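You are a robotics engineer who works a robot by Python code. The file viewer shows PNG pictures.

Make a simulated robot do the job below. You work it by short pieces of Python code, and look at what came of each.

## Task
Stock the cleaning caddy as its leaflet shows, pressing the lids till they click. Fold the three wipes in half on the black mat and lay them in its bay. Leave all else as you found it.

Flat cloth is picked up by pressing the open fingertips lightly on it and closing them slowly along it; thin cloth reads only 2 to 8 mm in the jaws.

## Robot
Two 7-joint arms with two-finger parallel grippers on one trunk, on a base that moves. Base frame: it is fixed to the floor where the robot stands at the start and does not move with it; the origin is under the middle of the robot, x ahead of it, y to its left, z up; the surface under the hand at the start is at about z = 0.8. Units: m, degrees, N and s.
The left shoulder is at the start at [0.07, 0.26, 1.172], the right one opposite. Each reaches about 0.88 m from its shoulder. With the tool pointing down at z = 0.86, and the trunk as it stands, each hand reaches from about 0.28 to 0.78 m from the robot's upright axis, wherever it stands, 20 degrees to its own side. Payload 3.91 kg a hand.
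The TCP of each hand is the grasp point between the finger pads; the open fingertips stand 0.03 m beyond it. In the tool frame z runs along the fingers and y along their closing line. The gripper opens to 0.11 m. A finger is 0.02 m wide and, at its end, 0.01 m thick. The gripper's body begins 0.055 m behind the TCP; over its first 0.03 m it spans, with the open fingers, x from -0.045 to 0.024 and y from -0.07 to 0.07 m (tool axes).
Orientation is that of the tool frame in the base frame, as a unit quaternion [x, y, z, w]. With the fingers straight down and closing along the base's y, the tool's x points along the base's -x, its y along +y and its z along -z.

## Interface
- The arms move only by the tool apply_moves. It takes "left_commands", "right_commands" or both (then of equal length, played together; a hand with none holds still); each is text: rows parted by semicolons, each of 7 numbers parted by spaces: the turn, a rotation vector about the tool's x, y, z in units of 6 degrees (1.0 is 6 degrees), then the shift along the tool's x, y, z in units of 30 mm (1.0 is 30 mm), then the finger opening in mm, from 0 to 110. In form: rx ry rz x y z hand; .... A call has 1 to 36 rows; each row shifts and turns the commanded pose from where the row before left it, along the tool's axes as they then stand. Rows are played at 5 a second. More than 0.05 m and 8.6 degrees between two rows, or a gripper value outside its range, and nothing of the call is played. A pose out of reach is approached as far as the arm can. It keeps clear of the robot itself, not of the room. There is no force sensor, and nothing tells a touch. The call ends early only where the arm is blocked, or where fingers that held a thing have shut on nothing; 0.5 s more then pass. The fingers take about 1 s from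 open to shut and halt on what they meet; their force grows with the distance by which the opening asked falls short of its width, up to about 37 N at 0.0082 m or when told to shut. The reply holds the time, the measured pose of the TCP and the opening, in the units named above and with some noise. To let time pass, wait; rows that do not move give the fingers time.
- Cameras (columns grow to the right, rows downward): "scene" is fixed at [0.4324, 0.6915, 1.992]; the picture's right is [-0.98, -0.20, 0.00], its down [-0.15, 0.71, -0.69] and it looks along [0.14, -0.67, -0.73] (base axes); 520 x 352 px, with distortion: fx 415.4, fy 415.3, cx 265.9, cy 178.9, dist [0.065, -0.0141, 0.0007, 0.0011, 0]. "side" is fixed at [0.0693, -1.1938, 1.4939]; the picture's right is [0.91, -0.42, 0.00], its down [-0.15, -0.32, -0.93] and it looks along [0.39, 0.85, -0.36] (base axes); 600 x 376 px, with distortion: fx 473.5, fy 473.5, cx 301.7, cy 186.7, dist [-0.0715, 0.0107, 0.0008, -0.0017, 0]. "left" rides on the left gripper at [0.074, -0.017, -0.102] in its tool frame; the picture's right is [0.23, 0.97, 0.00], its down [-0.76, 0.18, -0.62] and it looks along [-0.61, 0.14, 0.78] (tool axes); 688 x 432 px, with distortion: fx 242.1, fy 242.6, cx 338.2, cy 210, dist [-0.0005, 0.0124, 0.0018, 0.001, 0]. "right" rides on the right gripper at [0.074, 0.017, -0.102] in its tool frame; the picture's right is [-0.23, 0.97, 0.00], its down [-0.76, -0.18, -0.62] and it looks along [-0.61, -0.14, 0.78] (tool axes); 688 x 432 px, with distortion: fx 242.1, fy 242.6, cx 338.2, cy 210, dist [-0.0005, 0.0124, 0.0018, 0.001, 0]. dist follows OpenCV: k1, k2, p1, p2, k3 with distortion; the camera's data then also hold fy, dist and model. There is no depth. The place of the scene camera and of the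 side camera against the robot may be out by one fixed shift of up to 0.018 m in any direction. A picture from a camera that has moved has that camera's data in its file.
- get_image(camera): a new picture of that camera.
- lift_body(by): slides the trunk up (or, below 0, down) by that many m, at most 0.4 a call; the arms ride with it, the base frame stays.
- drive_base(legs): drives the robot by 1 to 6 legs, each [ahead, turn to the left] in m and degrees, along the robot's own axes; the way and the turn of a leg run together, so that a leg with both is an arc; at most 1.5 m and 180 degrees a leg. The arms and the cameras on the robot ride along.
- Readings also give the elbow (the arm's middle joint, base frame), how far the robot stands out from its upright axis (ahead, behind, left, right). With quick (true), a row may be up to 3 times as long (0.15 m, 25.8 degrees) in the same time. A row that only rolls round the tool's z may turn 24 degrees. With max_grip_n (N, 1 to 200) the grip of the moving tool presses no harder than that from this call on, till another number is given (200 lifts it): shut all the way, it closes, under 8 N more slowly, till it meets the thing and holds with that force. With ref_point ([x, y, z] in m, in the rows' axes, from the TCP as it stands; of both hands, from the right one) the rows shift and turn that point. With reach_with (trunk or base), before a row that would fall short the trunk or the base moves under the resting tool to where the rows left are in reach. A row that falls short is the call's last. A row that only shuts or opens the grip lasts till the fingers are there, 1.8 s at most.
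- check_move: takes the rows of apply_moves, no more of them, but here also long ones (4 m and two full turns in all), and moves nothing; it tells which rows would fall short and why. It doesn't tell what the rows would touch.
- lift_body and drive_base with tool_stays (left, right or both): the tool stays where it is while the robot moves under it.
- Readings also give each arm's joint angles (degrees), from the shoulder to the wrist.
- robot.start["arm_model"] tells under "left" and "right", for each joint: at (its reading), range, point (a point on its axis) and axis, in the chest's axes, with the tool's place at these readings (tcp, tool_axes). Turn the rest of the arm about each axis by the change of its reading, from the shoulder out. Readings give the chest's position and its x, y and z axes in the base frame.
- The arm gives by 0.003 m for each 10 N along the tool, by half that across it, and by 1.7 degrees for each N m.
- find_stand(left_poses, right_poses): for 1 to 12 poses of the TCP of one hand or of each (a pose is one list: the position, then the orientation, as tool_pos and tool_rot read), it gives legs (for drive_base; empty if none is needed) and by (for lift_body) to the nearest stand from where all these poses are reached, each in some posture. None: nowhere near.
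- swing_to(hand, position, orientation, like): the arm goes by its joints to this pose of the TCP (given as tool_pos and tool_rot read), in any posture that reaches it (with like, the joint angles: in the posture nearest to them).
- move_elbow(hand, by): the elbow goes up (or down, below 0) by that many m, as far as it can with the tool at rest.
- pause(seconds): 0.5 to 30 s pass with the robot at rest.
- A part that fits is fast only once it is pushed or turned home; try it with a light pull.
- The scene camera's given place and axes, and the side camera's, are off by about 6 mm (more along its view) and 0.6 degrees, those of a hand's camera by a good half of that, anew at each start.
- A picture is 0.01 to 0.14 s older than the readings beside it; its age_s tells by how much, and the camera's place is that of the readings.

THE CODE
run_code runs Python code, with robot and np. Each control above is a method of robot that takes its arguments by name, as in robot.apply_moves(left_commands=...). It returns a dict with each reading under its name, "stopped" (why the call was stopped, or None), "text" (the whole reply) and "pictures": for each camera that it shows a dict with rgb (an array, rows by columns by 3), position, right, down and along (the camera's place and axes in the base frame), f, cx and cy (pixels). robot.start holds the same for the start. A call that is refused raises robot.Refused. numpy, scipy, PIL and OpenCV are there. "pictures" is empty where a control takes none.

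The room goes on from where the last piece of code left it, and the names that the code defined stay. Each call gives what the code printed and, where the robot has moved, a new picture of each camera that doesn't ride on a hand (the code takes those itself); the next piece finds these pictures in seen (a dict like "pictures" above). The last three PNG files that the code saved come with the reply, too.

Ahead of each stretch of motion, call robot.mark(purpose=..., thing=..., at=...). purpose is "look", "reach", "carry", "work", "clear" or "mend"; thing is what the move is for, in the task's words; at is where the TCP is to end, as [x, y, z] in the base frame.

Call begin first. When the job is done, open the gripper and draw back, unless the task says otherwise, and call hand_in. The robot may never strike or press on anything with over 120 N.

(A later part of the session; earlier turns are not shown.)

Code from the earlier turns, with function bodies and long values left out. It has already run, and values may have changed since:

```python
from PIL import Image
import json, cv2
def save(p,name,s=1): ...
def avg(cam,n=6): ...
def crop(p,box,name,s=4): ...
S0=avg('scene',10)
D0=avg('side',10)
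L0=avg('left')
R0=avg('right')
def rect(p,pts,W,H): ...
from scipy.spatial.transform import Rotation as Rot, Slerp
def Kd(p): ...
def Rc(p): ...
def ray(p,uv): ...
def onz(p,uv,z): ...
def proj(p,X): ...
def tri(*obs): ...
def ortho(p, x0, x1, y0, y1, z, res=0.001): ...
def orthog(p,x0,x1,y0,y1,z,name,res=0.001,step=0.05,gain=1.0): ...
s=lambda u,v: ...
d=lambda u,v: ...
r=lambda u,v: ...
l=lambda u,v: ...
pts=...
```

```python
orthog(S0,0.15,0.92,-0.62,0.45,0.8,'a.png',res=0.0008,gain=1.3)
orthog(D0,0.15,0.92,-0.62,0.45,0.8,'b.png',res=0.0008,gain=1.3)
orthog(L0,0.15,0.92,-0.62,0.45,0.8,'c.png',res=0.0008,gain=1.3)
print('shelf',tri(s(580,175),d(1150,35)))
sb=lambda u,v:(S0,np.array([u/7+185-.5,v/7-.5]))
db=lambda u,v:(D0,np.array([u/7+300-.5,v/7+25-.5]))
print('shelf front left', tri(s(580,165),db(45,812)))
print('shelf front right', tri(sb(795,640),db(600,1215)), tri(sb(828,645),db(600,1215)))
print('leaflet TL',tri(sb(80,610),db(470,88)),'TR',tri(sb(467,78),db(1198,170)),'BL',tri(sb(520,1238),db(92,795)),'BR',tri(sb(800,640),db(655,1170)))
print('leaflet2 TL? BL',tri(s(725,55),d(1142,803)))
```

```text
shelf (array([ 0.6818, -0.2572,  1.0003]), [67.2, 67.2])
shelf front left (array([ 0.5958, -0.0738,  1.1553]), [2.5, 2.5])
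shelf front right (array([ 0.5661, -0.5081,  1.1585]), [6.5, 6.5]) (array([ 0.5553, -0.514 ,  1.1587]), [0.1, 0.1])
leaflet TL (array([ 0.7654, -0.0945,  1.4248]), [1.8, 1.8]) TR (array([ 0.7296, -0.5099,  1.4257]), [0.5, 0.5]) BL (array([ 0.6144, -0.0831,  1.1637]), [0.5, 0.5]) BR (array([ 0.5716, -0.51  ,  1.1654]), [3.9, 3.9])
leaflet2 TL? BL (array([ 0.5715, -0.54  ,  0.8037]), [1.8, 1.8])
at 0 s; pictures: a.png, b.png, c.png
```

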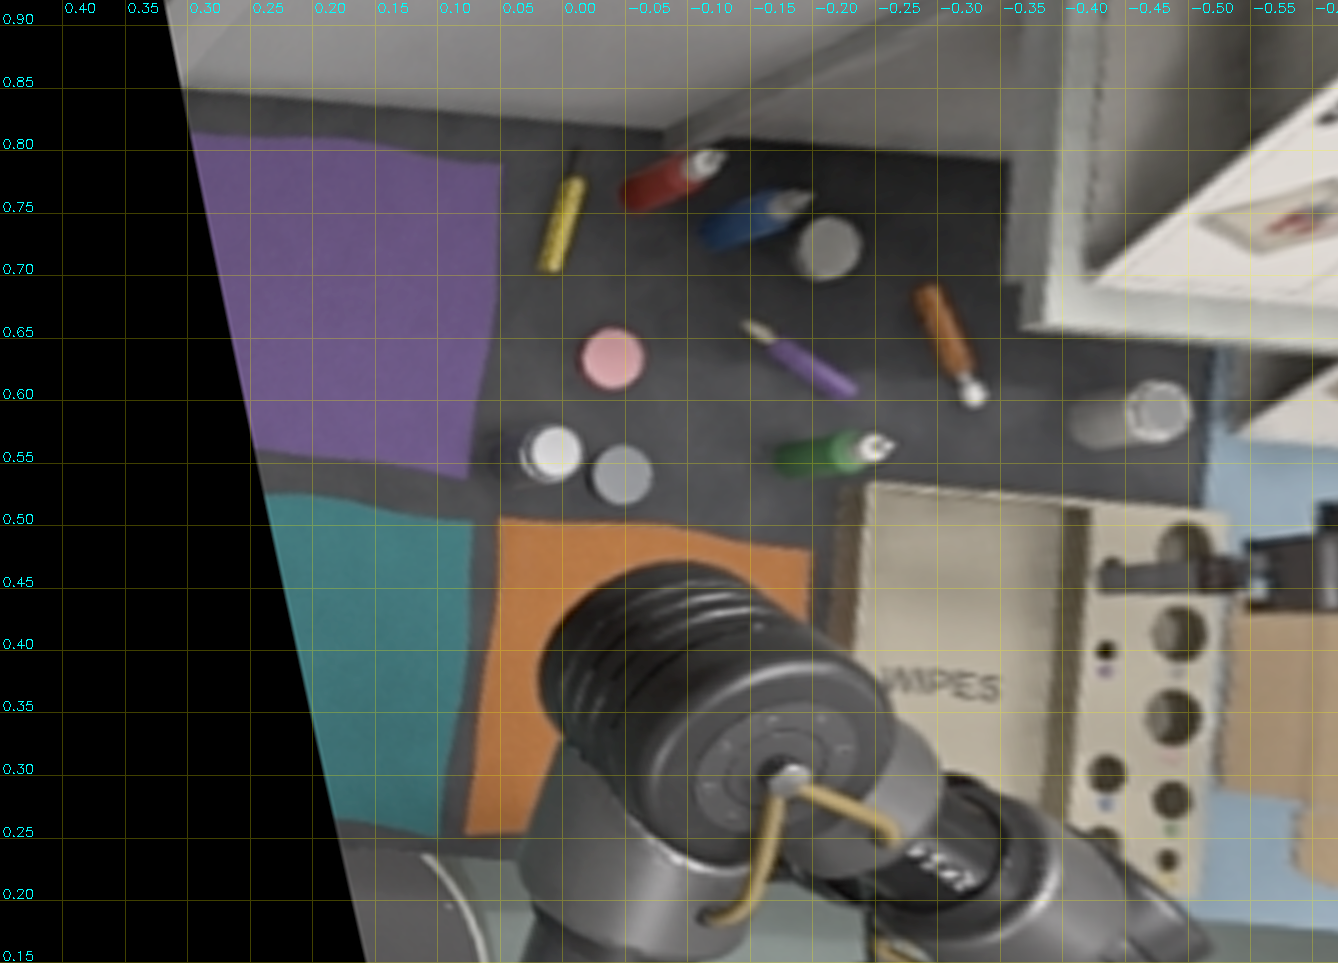

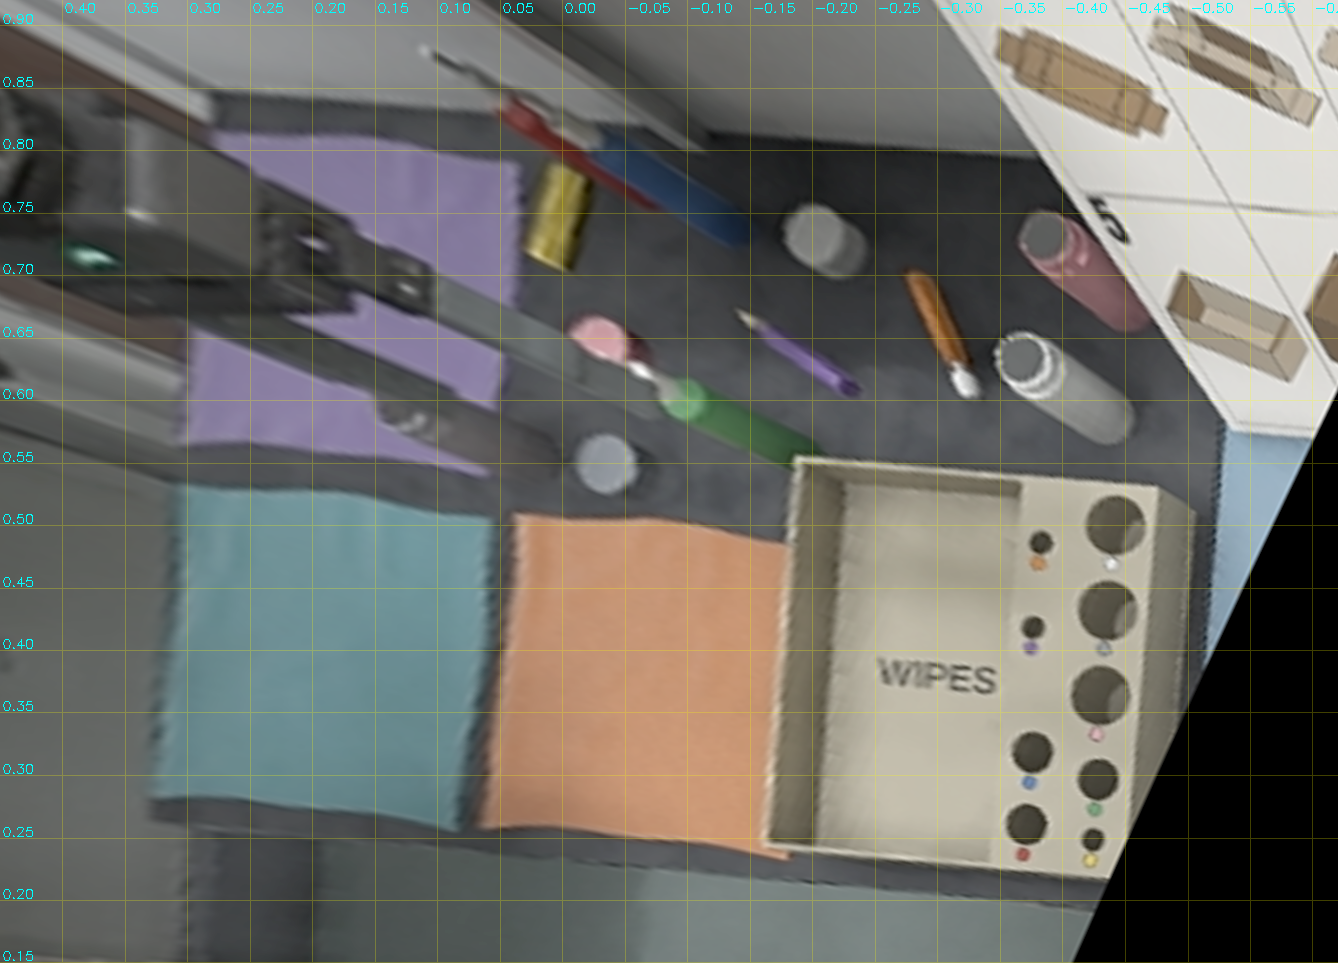

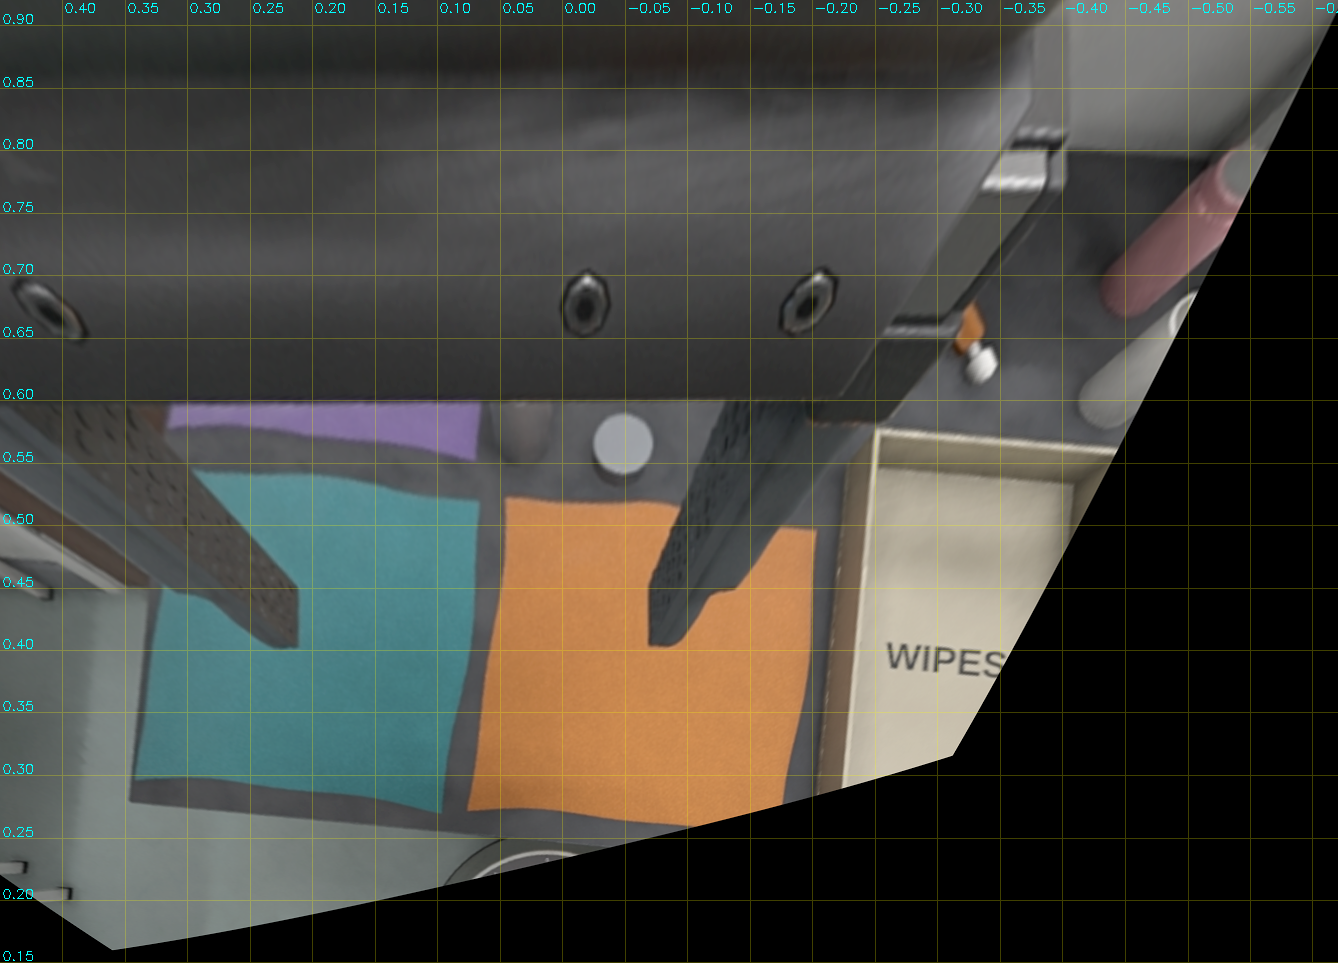

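```python
AM=robot.start['arm_model']
def fk(hand,q,chest=None,cR=None):
    m=AM[hand]; q=np.array(q,float)
    P=np.array(m['point'],float); A=np.array(m['axis'],float); A/=np.linalg.norm(A,axis=1)[:,None]
    dq=np.radians(q-np.array(m['at']))
    R=np.eye(3); t=np.zeros(3); pts=[]; axs=[]
    for i in range(7):
        pts.append(R@P[i]+t); axs.append(R@A[i])
        Ri=Rot.from_rotvec(A[i]*dq[i]).as_matrix()
        t=R@(P[i]-Ri@P[i])+t; R=R@Ri
    tcp=R@np.array(m['tcp'])+t; TR=R@np.array(m['tool_axes']).T
    if chest is None: chest=np.array([0,0,1.1717])
    if cR is None: cR=np.eye(3)
    return np.array(pts)@cR.T+chest,np.array(axs)@cR.T,cR@tcp+chest,cR@TR
for h in('left','right'):
    P,A,t,R=fk(h,robot.start[h+'_joint angles']); print(P,t); print(np.linalg.norm(np.diff(np.vstack([P,t]),axis=0),axis=1))
    P,A,t,R=fk(h,[0]*7); print(P,A,t,R)
def draw(p,Xs,box,name,s=4,col=(255,0,0),gain=1.0):
    im=np.array(Image.fromarray(p['rgb']).crop(box).resize((int((box[2]-box[0])*s),int((box[3]-box[1])*s)),Image.BICUBIC))
    im=np.clip(255*(im/255.)**(1/gain),0,255).astype(np.uint8)
    for X in Xs:
        uv=(proj(p,np.atleast_2d(X))+.5-box[:2])*s-.5
        if len(uv)==1: cv2.circle(im,tuple(np.round(uv[0]).astype(int)),3,col,-1)
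        else: cv2.polylines(im,[np.round(uv*16).astype(np.int32)],False,col,1,cv2.LINE_AA,4)
    if name: Image.fromarray(im).save(name)
    return im
Xs=[]
for h in('left','right'):
    P,A,t,R=fk(h,robot.start[h+'_joint angles']); Xs+=[np.vstack([P,t])]+list(P)+[t]
draw(D0,Xs,(20,20,500,300),'a.png',3,gain=1.6)
draw(S0,Xs,(280,20,520,352),'b.png',4,gain=1.6)
print(robot.check_move(right_commands='0 0 0 -3 0 3 110'))
```

```text
[[0.0698 0.188  1.1718]
 [0.0698 0.2603 1.1717]
 [0.1695 0.2692 1.2252]
 [0.4042 0.2592 1.3516]
 [0.2935 0.0607 1.2948]
 [0.3144 0.0409 1.2229]
 [0.3145 0.0408 1.1679]] [0.3145 0.0407 1.0329]
[0.0723 0.1135 0.2668 0.2342 0.0775 0.055  0.135 ]
[[0.0698 0.188  1.1718]
 [0.0697 0.2603 1.1718]
 [0.0698 0.2603 1.0583]
 [0.1007 0.2603 0.7934]
 [0.0697 0.2601 0.5612]
 [0.0697 0.2601 0.4837]
 [0.0697 0.2601 0.4287]] [[ 0.     -1.      0.0002]
 [ 1.     -0.0001  0.0002]
 [-0.0001  0.0003  1.    ]
 [-0.0001 -1.      0.0003]
 [ 1.     -0.0002  0.0001]
 [-0.0002 -1.      0.0003]
 [-0.0001  0.0004  1.    ]] [0.0697 0.2601 0.2937] [[-1.      0.0001  0.0001]
 [ 0.0001  1.     -0.0004]
 [-0.0001 -0.0004 -1.    ]]
[[ 0.0698 -0.1876  1.1718]
 [ 0.0698 -0.26    1.1718]
 [ 0.137  -0.3384  1.2189]
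 [ 0.3178 -0.5018  1.3274]
 [ 0.439  -0.3062  1.2835]
 [ 0.4641 -0.3151  1.2107]
 [ 0.4642 -0.3152  1.1557]] [ 0.4643 -0.3153  1.0207]
[0.0724 0.1135 0.2667 0.2342 0.0775 0.055  0.135 ]
[[ 0.0698 -0.1876  1.1718]
 [ 0.0698 -0.26    1.1718]
 [ 0.0698 -0.26    1.0583]
 [ 0.1009 -0.26    0.7934]
 [ 0.0698 -0.2601  0.5613]
 [ 0.0699 -0.2602  0.4838]
 [ 0.0699 -0.2602  0.4288]] [[ 0.     -1.      0.0002]
 [-1.      0.0001 -0.0002]
 [ 0.0002 -0.0002 -1.    ]
 [-0.     -1.      0.0003]
 [-1.      0.     -0.0001]
 [-0.     -1.      0.0002]
 [ 0.0001 -0.0003 -1.    ]] [ 0.0698 -0.2602  0.2938] [[-1.      0.0001  0.0001]
 [ 0.0001  1.     -0.0003]
 [-0.0001 -0.0003 -1.    ]]
{'stopped': None, 'text': 'every row is in reach', 'every row is in reach': '', 'pictures': {}}
at 0 s; pictures: scene, side, a.png, b.png
```

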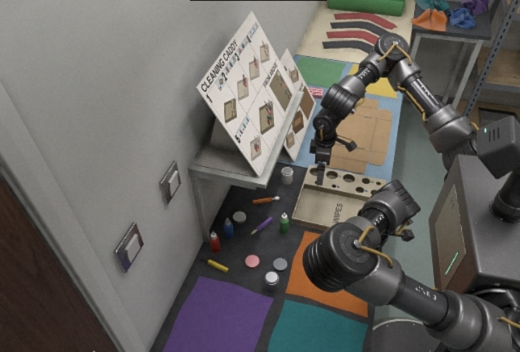

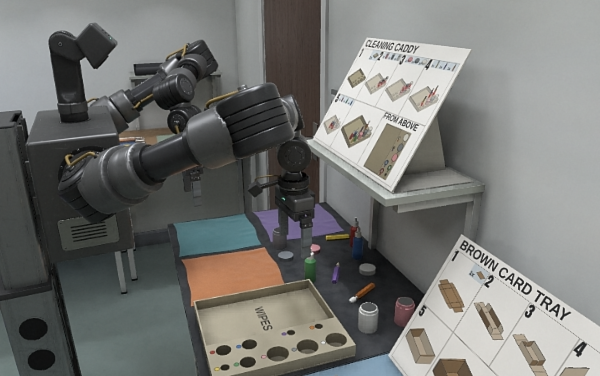

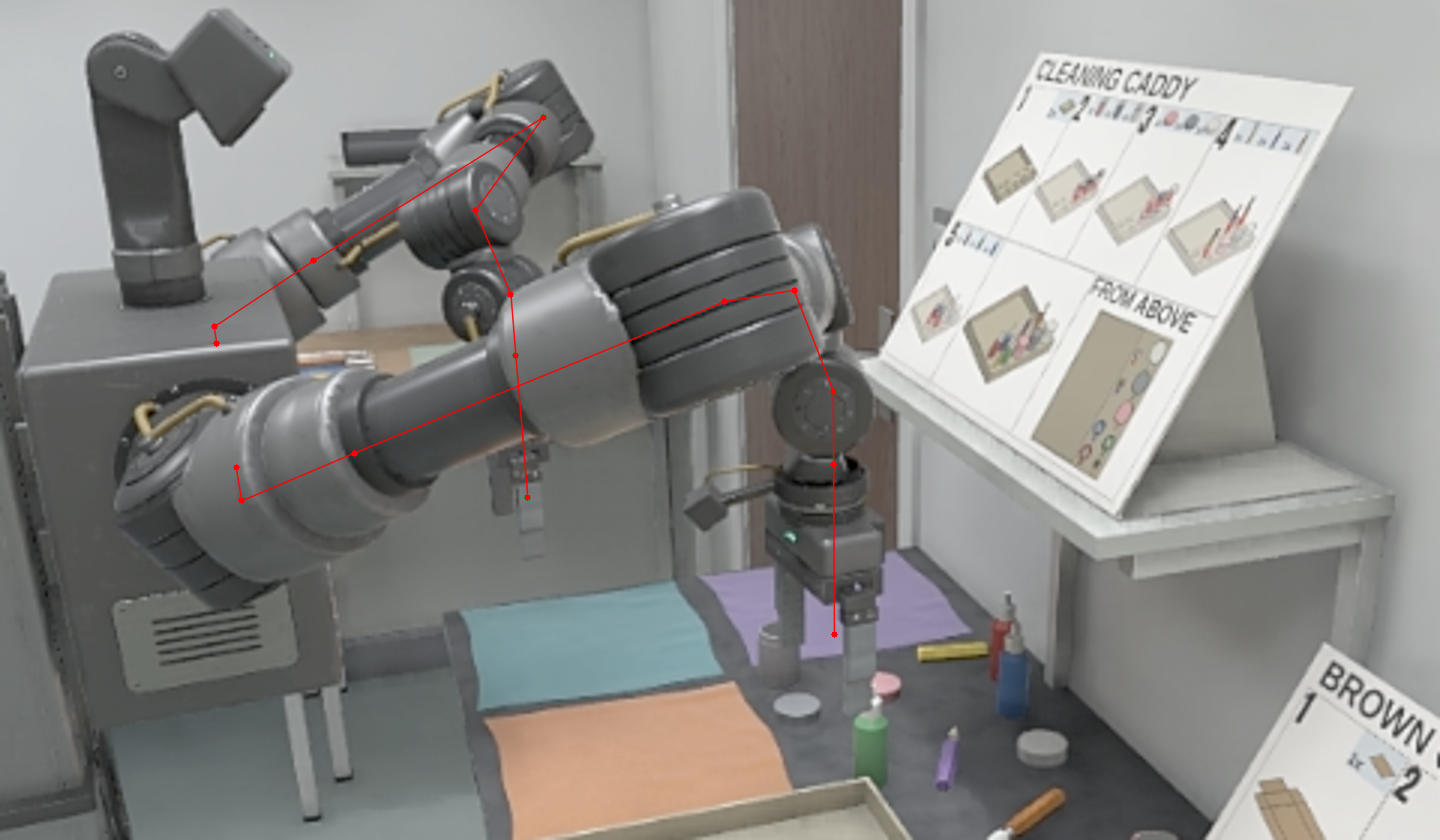

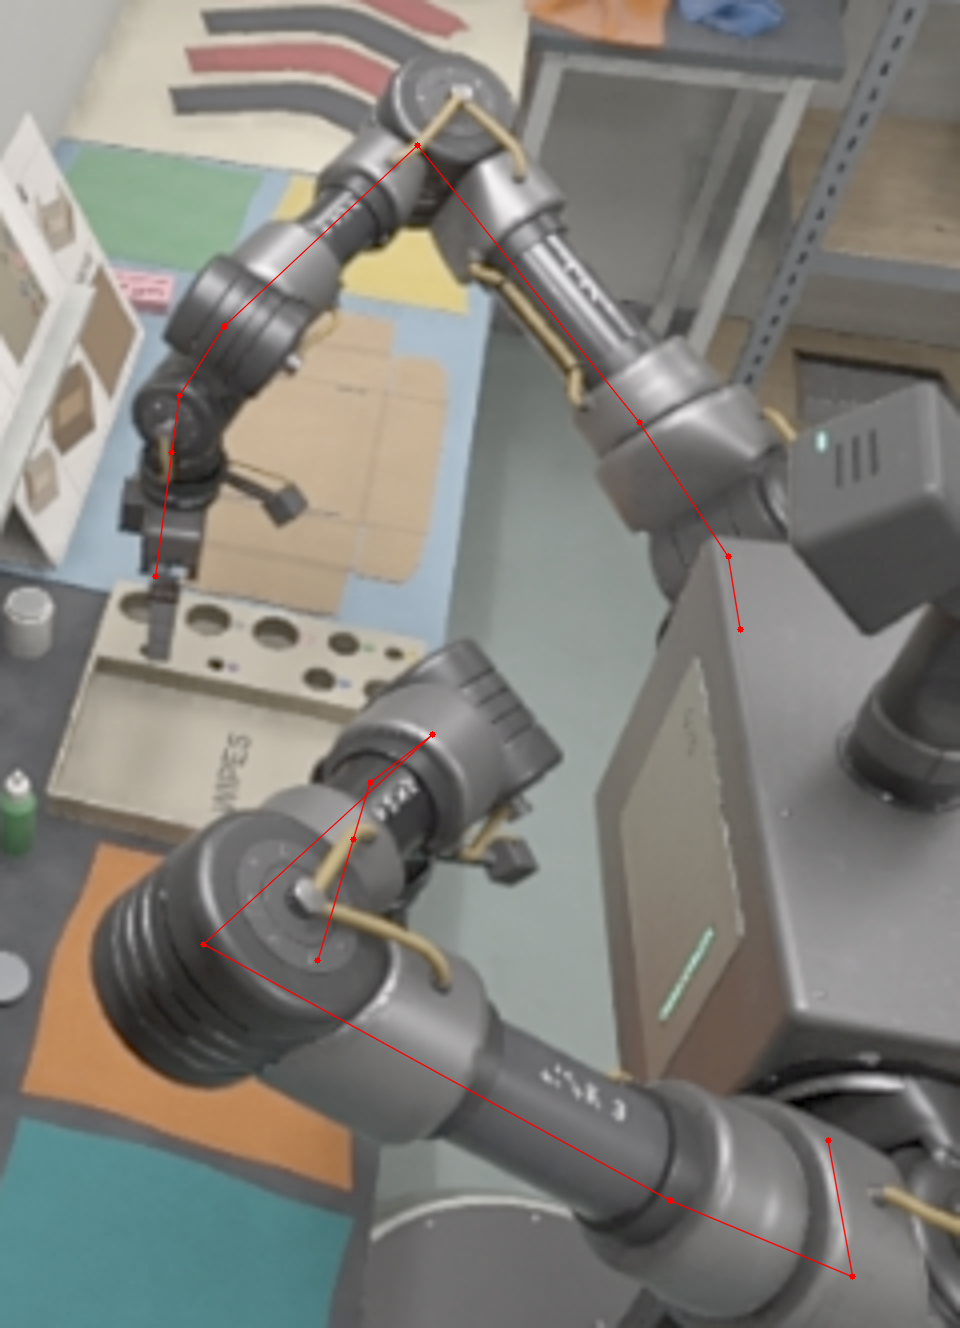

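```python
ps=[robot.get_image(camera='right') for i in range(8)]
print(ps[0]['text'])
print(np.array([np.r_[p['pictures']['right']['position'],p['pictures']['right']['along']] for p in ps]))
def onplane(p,uv,n,c):
    v=ray(p,uv); o=np.array(p['position']); n=np.array(n,float)
    return o+v*(np.dot(n,np.array(c)-o))/np.dot(n,v)
da=lambda u,v:np.array([u/3+20-.5,v/3+20-.5])
ex=np.array([np.cos(np.radians(-5.5)),np.sin(np.radians(-5.5)),0]); ey=np.cross([0,0,1],ex)
for n,uv in dict(topfront=(1100,537),botfront=(1100,559),topback=(1393,492),botback=(1393,517),railfrontbot=(1133,579),railbackbot=(1345,545)).items():
    print(n,onplane(D0,da(*uv),ey,[0.555,-0.514,1.158]))
for n,uv in dict(chestTF=(298,345),chestBF=(340,685),chestBB=(75,730)).items():
    print(n,onplane(D0,da(*uv),[0,1,0],[0,-0.17,1]))
sa=lambda u,v:np.array([u/4+280-.5,v/4+20-.5])
print(tri((D0,da(298,345)),(S0,sa(712,542))))
print('leaflet2 top-left',tri((D0,da(1325,643)),(S0,sa(-200,400))))
print('leaflet2 TL on plane',onplane(D0,da(1325,643),ey,[0.5715,-0.54,0.8]))
crop(R0,(100,0,460,260),'a.png',4)
```

```text
taken
[[ 0.3903 -0.2968  1.1215  0.6064 -0.1439 -0.7821]
 [ 0.3903 -0.2968  1.1215  0.6064 -0.1439 -0.7821]
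 [ 0.3903 -0.2968  1.1215  0.6064 -0.1439 -0.7821]
 [ 0.3903 -0.2968  1.1215  0.6064 -0.1439 -0.7821]
 [ 0.3903 -0.2968  1.1215  0.6064 -0.1439 -0.7821]
 [ 0.3903 -0.2968  1.1215  0.6064 -0.1439 -0.7821]
 [ 0.3903 -0.2968  1.1215  0.6064 -0.1439 -0.7821]
 [ 0.3903 -0.2968  1.1215  0.6064 -0.1439 -0.7821]]
topfront [ 0.5575 -0.5142  1.1576]
botfront [ 0.5586 -0.5143  1.1425]
topback [ 0.7829 -0.5359  1.1601]
botback [ 0.786  -0.5362  1.1414]
railfrontbot [ 0.5837 -0.5168  1.125 ]
railbackbot [ 0.7482 -0.5326  1.1258]
chestTF [ 0.1219 -0.17    1.2484]
chestBF [ 0.1179 -0.17    0.9835]
chestBB [-0.0663 -0.17    0.9871]
(array([ 0.1177, -0.1789,  1.2517]), [3.9, 3.9])
leaflet2 top-left (array([ 0.8092, -0.4752,  1.0184]), [8.7, 8.7])
leaflet2 TL on plane [ 0.7199 -0.5543  1.0673]
at 0 s; pictures: a.png
```

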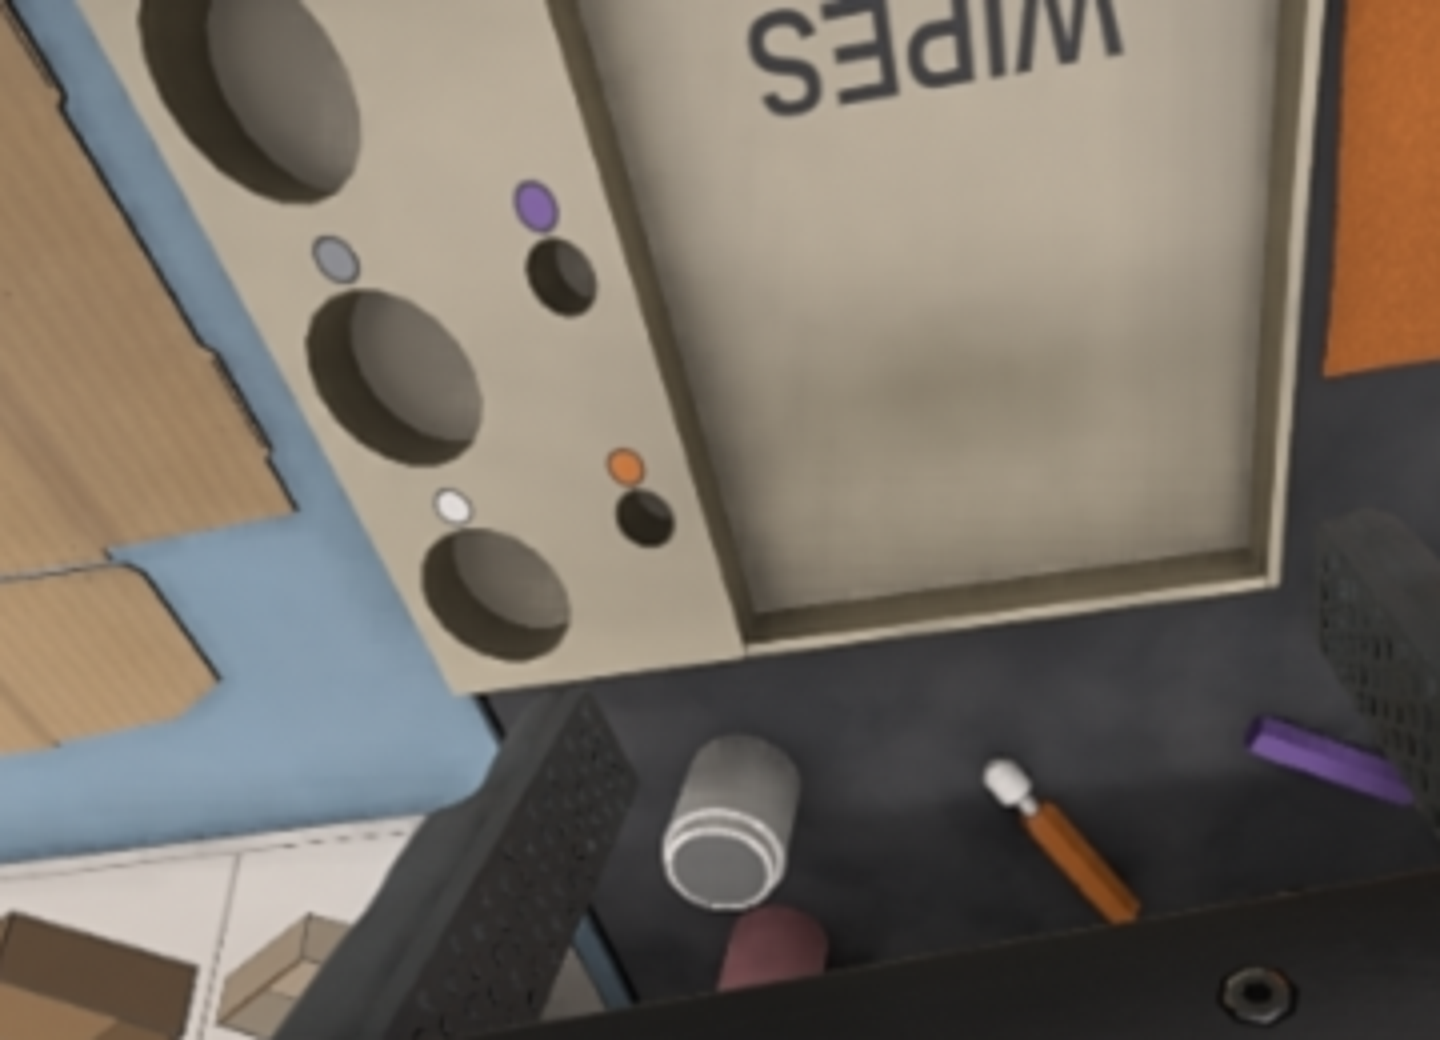

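```python
TH=np.radians(-5.5)
def Rz(a): return Rot.from_euler('z',a,degrees=True).as_matrix()
def Ry(a): return Rot.from_euler('y',a,degrees=True).as_matrix()
def Rx(a): return Rot.from_euler('x',a,degrees=True).as_matrix()
R_DOWN=np.diag([-1.,1,-1])
def ori(yaw=0,tilt=0,flip=False,roll=0):
    # fingers point down and lean toward heading yaw by tilt; camera on the near side unless flip
    R=Rz(yaw)@Ry(-tilt)@Rx(roll)@R_DOWN
    return R@Rz(180) if flip else R
RNG={h:np.array(AM[h]['range']) for h in AM}
_c={}
for h in AM:
    A=np.array(AM[h]['axis'],float); A/=np.linalg.norm(A,axis=1)[:,None]
    Ks=[np.array([[0,-a[2],a[1]],[a[2],0,-a[0]],[-a[1],a[0],0]]) for a in A]
    u,s_,vt=np.linalg.svd(np.array(AM[h]['tool_axes']).T)
    _c[h]=(np.array(AM[h]['point'],float),A,Ks,[k@k for k in Ks],np.array(AM[h]['at']),np.array(AM[h]['tcp']),u@vt)
ST=dict(robot.start)
def chest_now(): return np.array(ST['chest position']),np.array(ST['chest axes']).T
def fk(hand,q,ch=None):
    P,A,Ks,K2,at,tcp,TR=_c[hand]; dq=np.radians(np.array(q,float)-at)
    R=np.eye(3); t=np.zeros(3); pts=np.zeros((7,3)); axs=np.zeros((7,3))
    for i in range(7):
        pts[i]=R@P[i]+t; axs[i]=R@A[i]
        Ri=np.eye(3)+np.sin(dq[i])*Ks[i]+(1-np.cos(dq[i]))*K2[i]
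        t=R@(P[i]-Ri@P[i])+t; R=R@Ri
    c,cR=ch if ch is not None else chest_now()
    return pts@cR.T+c,axs@cR.T,cR@(R@tcp+t)+c,cR@R@TR
def rv(R): return Rot.from_matrix(R).as_rotvec()
def ik(hand,p,R,q0,ch=None,n=60,margin=2,center=0.0):
    q=np.array(q0,float); lo=RNG[hand][:,0]+margin; hi=RNG[hand][:,1]-margin
    for it in range(n):
        P,A,t,Rt=fk(hand,q,ch)
        e=np.r_[p-t,0.25*rv(R@Rt.T)]
        if np.linalg.norm(e)<2e-4 and (it>0 or center==0): break
        J=np.vstack([np.cross(A,t-P).T,0.25*A.T]); w=np.ones(7)
        ne=np.linalg.norm(e)
        if ne>0.06: e=e*0.06/ne
        for k in range(3):
            Jw=J*w; dq=np.degrees(w*(Jw.T@np.linalg.solve(Jw@Jw.T+1e-5*np.eye(6),e)))
            bad=((q+dq>hi)&(dq>0)&(q>=hi-1e-6))|((q+dq<lo)&(dq<0)&(q<=lo+1e-6))
            if not bad.any(): break
            w[bad]=0
        m=np.abs(dq).max()
        if m>15: dq*=15/m
        q=np.clip(q+dq,lo,hi)
    P,A,t,Rt=fk(hand,q,ch)
    return q,np.linalg.norm(np.r_[p-t,0.25*rv(R@Rt.T)])
def handpts(hand,p,R,op=0.11):
    sg=1 if hand=='right' else -1
    L=[]
    for s_ in(-1,1):
        for z,th in((0.028,0.010),(0.0,0.014),(-0.03,0.018),(-0.05,0.02)):
            for x in(-.01,.01):
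                L+=[[x,s_*op/2,z,0.001],[x,s_*(op/2+th),z,0.001]]
    for x in(-.045,-.01,.024):
        for y in(-.07,-.035,0,.035,.07):
            for z in(-.055,-.085,-.115): L.append([x,y,z,0.002])
    L+=[[0.084,sg*0.019,-0.114,0.026],[0.05,sg*0.01,-0.125,0.015]]
    L=np.array(L); return np.c_[L[:,:3]@R.T+p,L[:,3]]
def armpts(hand,q,ch=None):
    P,A,t,R=fk(hand,q,ch); L=[]
    for a in np.linspace(0,1,6): L.append(np.r_[P[1]*(1-a)+P[3]*a,0.058])
    for s_ in(-1,1):
        L.append(np.r_[P[3]+s_*0.025*A[3],0.062]); L.append(np.r_[P[4]+s_*0.02*A[4],0.048]); L.append(np.r_[P[5]+s_*0.018*A[5],0.04])
    for a in np.linspace(0,1,6): L.append(np.r_[P[3]*(1-a)+P[4]*a,0.046])
    L.append(np.r_[P[6],0.038])
    return np.array(L)
TF=np.array([ex,ey,[0,0,1]])
def sdbox(U,lo,hi):
    d=np.maximum(np.array(lo)-U,U-np.array(hi)); return np.linalg.norm(np.maximum(d,0),axis=1)+np.minimum(d.max(1),0)
def sdslab(U,u0,z0,u1,z1,v0,v1):
    a=np.array([u0,z0]);b=np.array([u1,z1]); Q=U[:,[0,2]]; t=np.clip((Q-a)@(b-a)/np.dot(b-a,b-a),0,1)
    d=np.linalg.norm(Q-a-t[:,None]*(b-a),axis=1); dv=np.maximum(0,np.maximum(v0-U[:,1],U[:,1]-v1)); return np.hypot(d,dv)
ZT=0.80
ITEMS={} # name: (x,y,r,ztop)
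def env(S,skip=()):
    U=S[:,:3]@TF.T; r=S[:,3]; D={}
    D['shelf']=sdbox(U,[0.598,-0.462,1.138],[0.83,-0.012,1.16])
    D['rails']=np.minimum(sdbox(U,[0.625,-0.462,1.12],[0.83,-0.43,1.14]),sdbox(U,[0.625,-0.045,1.12],[0.83,-0.012,1.14]))
    D['legs']=np.minimum(sdbox(U,[0.80,-0.462,0.8],[0.83,-0.43,1.14]),sdbox(U,[0.80,-0.045,0.8],[0.83,-0.012,1.14]))
    D['leaflet']=sdslab(U,0.617,1.16,0.773,1.427,-0.455,-0.018)
    D['leaflet2']=sdslab(U,0.618,0.80,0.772,1.07,-0.93,-0.48)
    D['wall']=0.826-U[:,0]
    D['table']=sdbox(U,[0.232,-2,0.7],[0.83,0.38,ZT])
    D['caddy']=sdbox(U,[0.257,-0.453,0.8],[0.558,-0.335,0.83])
    D['baywall']=np.minimum.reduce([sdbox(U,[0.257,-0.34,0.8],[0.262,-0.172,0.83]),sdbox(U,[0.553,-0.34,0.8],[0.558,-0.172,0.83]),sdbox(U,[0.257,-0.177,0.8],[0.558,-0.172,0.83])])
    for k,(x,y,rr,zt) in ITEMS.items():
        dr=np.hypot(S[:,0]-x,S[:,1]-y)-rr; dz=S[:,2]-zt
        D[k]=np.hypot(np.maximum(dr,0),np.maximum(dz,0))+np.minimum(np.maximum(dr,dz),0)
    return {k:float((v-r).min()) for k,v in D.items() if k not in skip}
def worst(D,n=3): return [(k,int(round(v*1000))) for k,v in sorted(D.items(),key=lambda t:t[1])[:n]]
print('pink jar',onz(D0,d(1229,530)[1],0.854),onz(R0,[100+780/4,906/4],0.8),onz(L0,[108/2,478/2],0.8))
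ITEMS.update(pinkjar=(0.678,-0.452,.023,.856),whitejar=(0.588,-0.43,.023,.856),greyjar=(0.557,0.03,.023,.856),red=(0.769,-0.066,.016,.895),blue=(0.739,-0.131,.016,.895),green=(0.557,-0.196,.016,.89))
q=np.array(ST['right_joint angles'])
for flip in(False,True):
  for yaw in(0,-15):
    for tilt in(0,15,30,40):
        p=np.array([0.678,-0.452,0.862]);R=ori(yaw,tilt,flip)
        q0=q.copy(); 
        if flip:q0[6]-=180
        qq,e=ik('right',p,R,q0)
        print(flip,yaw,tilt,qq.round(),round(e,4),worst(env(armpts('right',qq))),worst(env(handpts('right',p,R,0.07),('table','pinkjar'))))
```

```text
pink jar [ 0.6804 -0.4481  0.854 ] [ 0.6587 -0.4402  0.8   ] [ 0.695  -0.4319  0.8   ]
False 0 0 [  93.   20. -144.   28.  -60.   46.  111.] 0.0001 [('shelf', -36), ('leaflet', -11), ('rails', 35)] [('leaflet2', 21), ('legs', 28), ('wall', 54)]
False 0 15 [  99.   37. -128.   61.  -50.   14.  121.] 0.0 [('shelf', -41), ('leaflet', -12), ('rails', -10)] [('leaflet2', 21), ('legs', 44), ('whitejar', 57)]
False 0 30 [  98.   47. -125.   78.  -38.   -5.  123.] 0.0 [('rails', -14), ('shelf', -9), ('leaflet', 15)] [('leaflet2', 19), ('whitejar', 39), ('legs', 54)]
False 0 40 [  96.   52. -124.   85.  -27.  -15.  120.] 0.0001 [('shelf', 22), ('rails', 23), ('leaflet', 50)] [('leaflet2', 18), ('whitejar', 20), ('caddy', 43)]
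False -15 0 [  92.   19. -144.   27.  -61.   47.  124.] 0.0 [('shelf', -35), ('leaflet', -10), ('rails', 36)] [('leaflet2', 22), ('legs', 41), ('wall', 50)]
False -15 15 [  98.   36. -127.   61.  -53.   10.  136.] 0.0 [('shelf', -41), ('leaflet', -15), ('rails', 4)] [('leaflet2', 22), ('legs', 57), ('whitejar', 60)]
False -15 30 [  99.   44. -125.   78.  -43.  -11.  140.] 0.0 [('shelf', -12), ('rails', -1), ('leaflet', 10)] [('leaflet2', 25), ('whitejar', 40), ('legs', 65)]
False -15 40 [  97.   48. -125.   86.  -35.  -25.  139.] 0.0 [('shelf', 13), ('rails', 20), ('leaflet', 40)] [('whitejar', 22), ('leaflet2', 26), ('caddy', 45)]
True 0 0 [  93.   20. -144.   29.  -60.   46.  -69.] 0.0001 [('shelf', -37), ('leaflet', -11), ('rails', 35)] [('wall', -4), ('legs', 8), ('leaflet2', 19)]
True 0 15 [  99.   38. -128.   62.  -50.   14.  -59.] 0.0002 [('shelf', -41), ('leaflet', -12), ('rails', -11)] [('legs', 16), ('leaflet2', 20), ('wall', 29)]
True 0 30 [  98.   47. -125.   78.  -38.   -5.  -57.] 0.0 [('rails', -14), ('shelf', -9), ('leaflet', 15)] [('leaflet2', 19), ('whitejar', 29), ('legs', 44)]
True 0 40 [  96.   52. -124.   85.  -27.  -15.  -60.] 0.0001 [('shelf', 22), ('rails', 24), ('leaflet', 50)] [('whitejar', 17), ('leaflet2', 17), ('legs', 51)]
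True -15 0 [  92.   19. -144.   27.  -61.   47.  -56.] 0.0 [('shelf', -35), ('leaflet', -10), ('rails', 36)] [('legs', -13), ('wall', 2), ('leaflet2', 22)]
True -15 15 [  98.   36. -127.   62.  -53.   10.  -44.] 0.0 [('shelf', -41), ('leaflet', -15), ('rails', 4)] [('legs', 12), ('leaflet2', 24), ('wall', 34)]
True -15 30 [  99.   44. -125.   78.  -43.  -11.  -40.] 0.0 [('shelf', -12), ('rails', -1), ('leaflet', 10)] [('leaflet2', 27), ('whitejar', 29), ('legs', 47)]
True -15 40 [  97.   48. -125.   86.  -35.  -25.  -41.] 0.0 [('shelf', 13), ('rails', 20), ('leaflet', 40)] [('whitejar', 17), ('leaflet2', 27), ('legs', 62)]
at 0 s; pictures: none, as the robot has not moved
```

```python
def chest(dz=0,x=0,y=0,hd=0): return (np.array([x,y,1.1717+dz]),Rz(hd))
def family(hand,p,R,ch,seeds=40,rs=0):
    rng=np.random.default_rng(rs); out=[]
    lo,hi=RNG[hand].T
    for i in range(seeds):
        q0=np.array([rng.uniform(0,130),rng.uniform(0,90),rng.uniform(-130,30),rng.uniform(30,120),rng.uniform(-60,40),rng.uniform(-60,60),rng.uniform(-150,150)])
        q,e=ik(hand,p,R,q0,ch,n=40)
        if e<1e-3: out.append(q)
    return out
def jm(hand,q): return float(np.minimum(q-RNG[hand][:,0],RNG[hand][:,1]-q).min())
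def show(hand,p,R,ch,k=5,seeds=30):
    F=family(hand,np.array(p),R,ch,seeds); F.sort(key=lambda q:fk(hand,q,ch)[0][3][2])
    if not F: print('   none'); return
    for i in sorted(set(np.linspace(0,len(F)-1,k).round().astype(int))):
        q=F[i]; print('  ',q.round(),'elb',fk(hand,q,ch)[0][3].round(2),'jm',round(jm(hand,q)),worst(env(armpts(hand,q,ch)),2))
import time; t0=time.time()
for dz in(0,-0.12):
  for tilt in(25,40):
    print(dz,tilt,'pick'); show('right',[0.678,-0.452,0.862],ori(-8,tilt),chest(dz))
    print(dz,tilt,'place'); show('right',[0.35,-0.463,0.865],ori(-6,tilt),chest(dz))
print(time.time()-t0)
```

```text
0 25 pick
   [ 43.  10.  10.  75.  38. -95. -43.] elb [ 0.35 -0.33  0.92] jm 20 [('caddy', 30), ('rails', 58)]
   [ 59.  39. -32.  62. -80. -45.  95.] elb [ 0.34 -0.49  1.04] jm 4 [('rails', -20), ('shelf', -8)]
   [ 63.  42. -46.  64. -76. -36. 100.] elb [ 0.34 -0.5   1.06] jm 8 [('rails', -19), ('shelf', -14)]
   [ 75.  46. -74.  67. -67. -22. 111.] elb [ 0.34 -0.51  1.11] jm 17 [('rails', -27), ('shelf', -18)]
   [  99.   43. -126.   74.  -44.   -2.  132.] elb [ 0.36 -0.5   1.2 ] jm 21 [('shelf', -20), ('rails', -14)]
0 25 place
   [  2.  90. -19. 139. -62. -33. 137.] elb [ 0.1  -0.64  1.16] jm 5 [('caddy', 119), ('table', 149)]
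   [ 127.   90. -145.  139.  -61.  -33.  137.] elb [ 0.1  -0.64  1.16] jm 2 [('caddy', 119), ('table', 149)]
   [-48.  90.  30. 139. -61. -33. 137.] elb [ 0.1  -0.64  1.16] jm 5 [('caddy', 119), ('table', 149)]
   [101.  15. 120. 140.  82. -31. 120.] elb [ 0.43 -0.38  1.23] jm 2 [('shelf', 78), ('leaflet', 96)]
   [-42. 132. -26. 138.   8. -35. 128.] elb [ 0.25 -0.55  1.33] jm 6 [('caddy', 119), ('table', 149)]
0 40 pick
   [ 38.   0.  26.  86.  26. -82. -45.] elb [ 0.32 -0.27  0.89] jm 23 [('baywall', 18), ('table', 22)]
   [ 40.  36.  -9.  80. -65. -56.  77.] elb [ 0.29 -0.48  0.95] jm 19 [('caddy', 47), ('shelf', 57)]
   [ 46.  45. -29.  81. -61. -46.  90.] elb [ 0.29 -0.52  1.  ] jm 23 [('shelf', 44), ('rails', 48)]
   [ 63.  53. -65.  83. -51. -34. 107.] elb [ 0.3  -0.55  1.07] jm 33 [('rails', 32), ('shelf', 34)]
   [  96.   50. -124.   86.  -31.  -21.  130.] elb [ 0.33 -0.53  1.18] jm 23 [('shelf', 17), ('rails', 20)]
0 40 place
   [-42.  67.  31. 142. -57. -44. 114.] elb [ 0.   -0.62  1.06] jm 2 [('caddy', 100), ('table', 130)]
   [ 124.  106. -145.  142.  -43.  -45.  111.] elb [ 0.01 -0.63  1.1 ] jm 2 [('caddy', 100), ('table', 130)]
   [-64.  76.  39. 141. -37. -46. 109.] elb [ 0.02 -0.63  1.12] jm 2 [('caddy', 100), ('table', 130)]
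   [ 21.  98. -67. 141.  -6. -47. 102.] elb [ 0.07 -0.64  1.2 ] jm 3 [('caddy', 100), ('table', 130)]
   [-20. 105. -39. 141.  13. -47.  98.] elb [ 0.12 -0.63  1.24] jm 3 [('caddy', 100), ('table', 130)]
-0.12 25 pick
   [  51.   12.   16.   83.    1. -110.  -13.] elb [ 0.37 -0.35  0.84] jm 5 [('caddy', -53), ('table', -23)]
   [ 88.  46. -72.  69. -82. -19. 116.] elb [ 0.35 -0.51  1.05] jm 2 [('rails', -28), ('shelf', -18)]
   [ 88.  46. -73.  69. -82. -19. 116.] elb [ 0.35 -0.51  1.05] jm 2 [('rails', -28), ('shelf', -18)]
   [ 95.  47. -87.  71. -76. -12. 120.] elb [ 0.35 -0.52  1.08] jm 8 [('rails', -25), ('shelf', -17)]
   [ 113.   44. -125.   77.  -56.    4.  132.] elb [ 0.35 -0.5   1.15] jm 22 [('shelf', -20), ('rails', -7)]
-0.12 25 place
   none
-0.12 40 pick
   [ 45.  12.   8.  91.  41. -99. -43.] elb [ 0.35 -0.34  0.81] jm 16 [('caddy', -59), ('table', -51)]
   [ 64.  48. -36.  83. -82. -42. 109.] elb [ 0.32 -0.53  0.96] jm 2 [('rails', 29), ('shelf', 31)]
   [ 66.  49. -39.  84. -80. -40. 110.] elb [ 0.32 -0.53  0.96] jm 4 [('rails', 28), ('shelf', 31)]
   [  84.  -13.   72.   83.   82.  -42. -142.] elb [ 0.44 -0.2   1.02] jm 2 [('shelf', 14), ('leaflet', 37)]
   [ 111.   52. -123.   90.  -46.  -16.  134.] elb [ 0.31 -0.54  1.13] jm 24 [('shelf', 17), ('rails', 23)]
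-0.12 40 place
   none
1.681699514389038
at 0 s; pictures: none, as the robot has not moved
```

```python
def pose_of(st,h): return np.array(st[h+'_tool_pos'],float),Rot.from_quat(st[h+'_tool_rot']).as_matrix()
CMD={h:list(pose_of(robot.start,h))+[110.] for h in('left','right')}
def o2(yaw,tilt,spin=-180,roll=0): return Rz(yaw)@Ry(-tilt)@Rx(roll)@R_DOWN@Rz(spin)
def W(p,R=None,op=None,v=0.04,b=0.05): return dict(p=np.array(p,float),R=R,op=op,v=v,b=b)
def dense(start,wps,wmax=8.0):
    p,R,op=start; q=Rot.from_matrix(R).as_quat(); N=[np.r_[p,q,op]]; V=[]; B=[0]
    for w in wps:
        if w['R'] is not None:
            q2=Rot.from_matrix(w['R']).as_quat(); q=q2 if q2@q>=0 else -q2
        if w['op'] is not None: op=w['op']
        N.append(np.r_[w['p'],q,op]); V.append(w['v']); B.append(w['b'])
    N=np.array(N); Ls=[max(np.linalg.norm(N[i+1,:3]-N[i,:3]),0.25*2*np.arccos(min(1,N[i+1,3:7]@N[i,3:7])),1e-5) for i in range(len(V))]
    out=[];vs=[]; cur=N[0]
    for i in range(len(V)):
        last=i==len(V)-1
        bl=0 if last else min(B[i+1],Ls[i]/2,Ls[i+1]/2)
        a=N[i+1]+(N[i]-N[i+1])*bl/Ls[i]
        for t in np.linspace(0,1,80,endpoint=False): out.append(cur*(1-t)+a*t); vs.append(V[i])
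        cur=a
        if bl>0:
            c=N[i+1]+(N[i+2]-N[i+1])*bl/Ls[i+1]
            for t in np.linspace(0,1,40,endpoint=False): out.append(a*(1-t)**2+2*t*(1-t)*N[i+1]+c*t*t); vs.append(V[i]*(1-t)+V[i+1]*t)
            cur=c
    out.append(N[-1]); out=np.array(out); out[:,3:7]/=np.linalg.norm(out[:,3:7],axis=1)[:,None]
    return out,np.array(vs)
def timing(D,vs,acc=0.016,wmax=8.0):
    dp=np.linalg.norm(np.diff(D[:,:3],axis=0),axis=1); da=np.degrees(4*np.arcsin(np.clip(np.linalg.norm(np.diff(D[:,3:7],axis=0),axis=1)/2,0,1)))
    ds=np.maximum(np.maximum(dp,da*0.044/wmax),1e-9)
    lim=np.minimum(ds*vs/np.maximum(dp,1e-12),0.044)
    v=np.r_[0.004,np.minimum(lim[1:],lim[:-1]),0.003]
    for i in range(len(ds)): v[i+1]=min(v[i+1],np.sqrt(v[i]**2+2*acc*ds[i]))
    for i in range(len(ds)-1,-1,-1): v[i]=min(v[i],np.sqrt(v[i+1]**2+2*acc*ds[i]))
    return np.r_[0,np.cumsum(ds/((v[1:]+v[:-1])/2))]
def sample(D,T,n):
    ts=np.linspace(0,T[-1],n+1)[1:]
    S=np.array([np.interp(ts,T,D[:,k]) for k in range(8)]).T
    return [(s_[:3],Rot.from_quat(s_[3:7]).as_matrix(),s_[7]) for s_ in S]
def plan(h,wps,n=None,start=None):
    D,vs=dense(start or CMD[h],wps); T=timing(D,vs)
    return sample(D,T,max(n or 1,int(np.ceil(T[-1]))))
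def rows(h,seq,start=None):
    p,R,op=start or CMD[h]; out=[]
    for p2,R2,o in seq:
        out.append(' '.join('%.5f'%x for x in np.r_[np.degrees(rv(R.T@R2))/6,R.T@(p2-p)/0.03])+' %.1f'%o); p,R=p2,R2
    return out
def sim(h,seq,skip=(),ch=None,q=None,verbose=True):
    q=np.array(ST[h+'_joint angles'] if q is None else q,float); DA={};DH={}; emax=0; m=999
    for p,R,o in seq:
        q,e=ik(h,p,R,q,ch); emax=max(e,emax); m=min(m,jm(h,q))
        for k,v in env(armpts(h,q,ch)).items(): DA[k]=min(v,DA.get(k,9))
        for k,v in env(handpts(h,p,R,o/1000),skip).items(): DH[k]=min(v,DH.get(k,9))
    if verbose: print(h,len(seq),'rows; q',q.round(),'ikerr %.4f jm %.0f'%(emax,m),'arm',worst(DA),'hand',worst(DH,4))
    return q
def chk(**seqs):
    for h,seq in seqs.items():
        r_=rows(h,seq)
        if len(r_)>36:
            idx=np.unique(np.linspace(0,len(seq)-1,36).round().astype(int)); r_=rows(h,[seq[i] for i in idx])
        print(h,robot.check_move(**{h+'_commands':';'.join(r_)})['text'])
def report(hs=('left','right')):
    for h in hs:
        p,R=pose_of(ST,h)
        print(h,'pos',p,'err mm',((p-CMD[h][0])*1000).round(1),'deg',np.degrees(rv(R@CMD[h][1].T)).round(2),'open',ST[h+'_opening'],'q',ST[h+'_joint angles'],'armclear',worst(env(armpts(h,ST[h+'_joint angles'])),2))
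    print('t',ST['clock'],'chest',ST['chest position'],'base',ST['robot x, y, heading'],'stopped',ST['stopped'])
def go(left=None,right=None,quiet=False,**kw):
    global ST
    seqs={h:list(s_) for h,s_ in(('left',left),('right',right)) if s_ is not None}
    n=max(len(s_) for s_ in seqs.values())
    for h in seqs: seqs[h]+= [seqs[h][-1]]*(n-len(seqs[h]))
    k=int(np.ceil(n/36)); cuts=np.linspace(0,n,k+1).round().astype(int)
    for a,b in zip(cuts[:-1],cuts[1:]):
        res=robot.apply_moves(**{h+'_commands':';'.join(rows(h,s_[a:b])) for h,s_ in seqs.items()},**kw)
        ST={**ST,**res}
        for h,s_ in seqs.items(): CMD[h]=list(s_[b-1])
        if res['stopped']:
            print('STOPPED',res['text']); 
            for h in seqs: CMD[h][:2]=pose_of(ST,h)
            break
    if not quiet: report(list(seqs))
    return not res['stopped']
VIEWS=[]
def snap(cam,tag='',n=4):
    p=avg(cam,n); p['cam']=cam; p['tag']=tag; p['st']=dict(ST)
    if cam in CMD: p['cmd']=[np.copy(x) for x in CMD[cam]]
    VIEWS.append(p); return p
for p_,c_ in((R0,'right'),(L0,'left'),(S0,'scene'),(D0,'side')):
    p_.update(cam=c_,tag='start',st=dict(ST)); VIEWS.append(p_)
Rw=o2(-6,35)
pre=np.array([0.578,-0.429,0.86])-0.085*Rw[:,2]
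seq=plan('right',[W([0.46,-0.37,0.96],o2(-3,20,-90),90),W(pre,Rw,70)])
print(pre); q=sim('right',seq); chk(right=seq)
sim('right',plan('right',[W([0.578,-0.429,0.86])],start=seq[-1]),skip=('whitejar',),q=q)
```

```text
[ 0.5295 -0.4239  0.9296]
right 25 rows; q [ 114.   64. -127.  121.  -52.  -29.  -35.] ikerr 0.0002 jm 9 arm [('shelf', 68), ('leaflet', 88), ('rails', 119)] hand [('shelf', 43), ('rails', 57), ('whitejar', 58), ('leaflet', 69)]
right every row is in reach
right 5 rows; q [ 102.   58. -128.  107.  -38.  -29.  -44.] ikerr 0.0002 jm 19 arm [('shelf', 58), ('rails', 78), ('leaflet', 86)] hand [('table', 30), ('caddy', 47), ('baywall', 47), ('shelf', 51)]
at 0 s; pictures: scene, side
```

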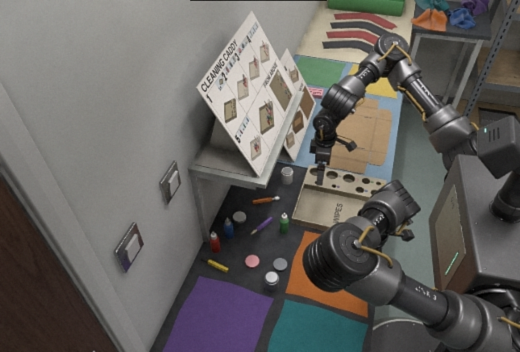

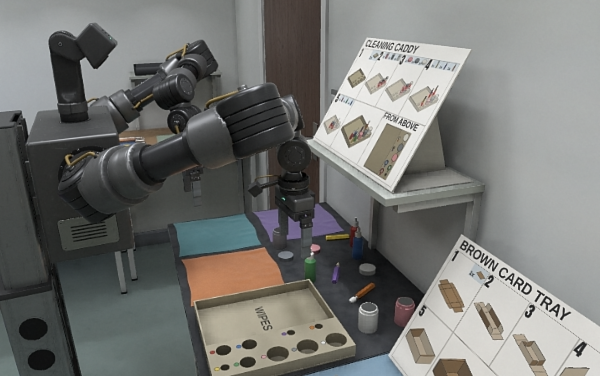

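```python
robot.mark(purpose='reach',thing='white jar',at=[0.578,-0.429,0.86])
go(right=plan('right',[W([0.46,-0.37,0.96],o2(-3,20,-90),90)]))
A1=snap('right','w_mid')
go(right=plan('right',[W(pre,Rw,70)]))
A2=snap('right','w_pre')
save(A1,'a.png',2); save(A2,'b.png',2)
```

```text
right pos [ 0.4597 -0.3703  0.9601] err mm [-0.3 -0.3  0.1] deg [ 0.13 -0.13 -0.1 ] open 0.0899 q [122.8, 57.4, -126.3, 131.8, -67.0, -11.6, 72.9] armclear [('shelf', 122), ('leaflet', 143)]
t 3.1 chest [0.0001, -0.0004, 1.1719] base [0.0, 0.0015, -0.0] stopped None
right pos [ 0.5292 -0.4243  0.9293] err mm [-0.3 -0.4 -0.3] deg [0.08 0.01 0.01] open 0.0689 q [111.2, 65.3, -122.7, 121.0, -54.6, -28.9, -35.6] armclear [('shelf', 89), ('leaflet', 108)]
t 6.6 chest [0.0002, -0.0003, 1.1708] base [0.0, 0.0015, -0.0] stopped None
at 7 s; pictures: scene, side, a.png, b.png
```

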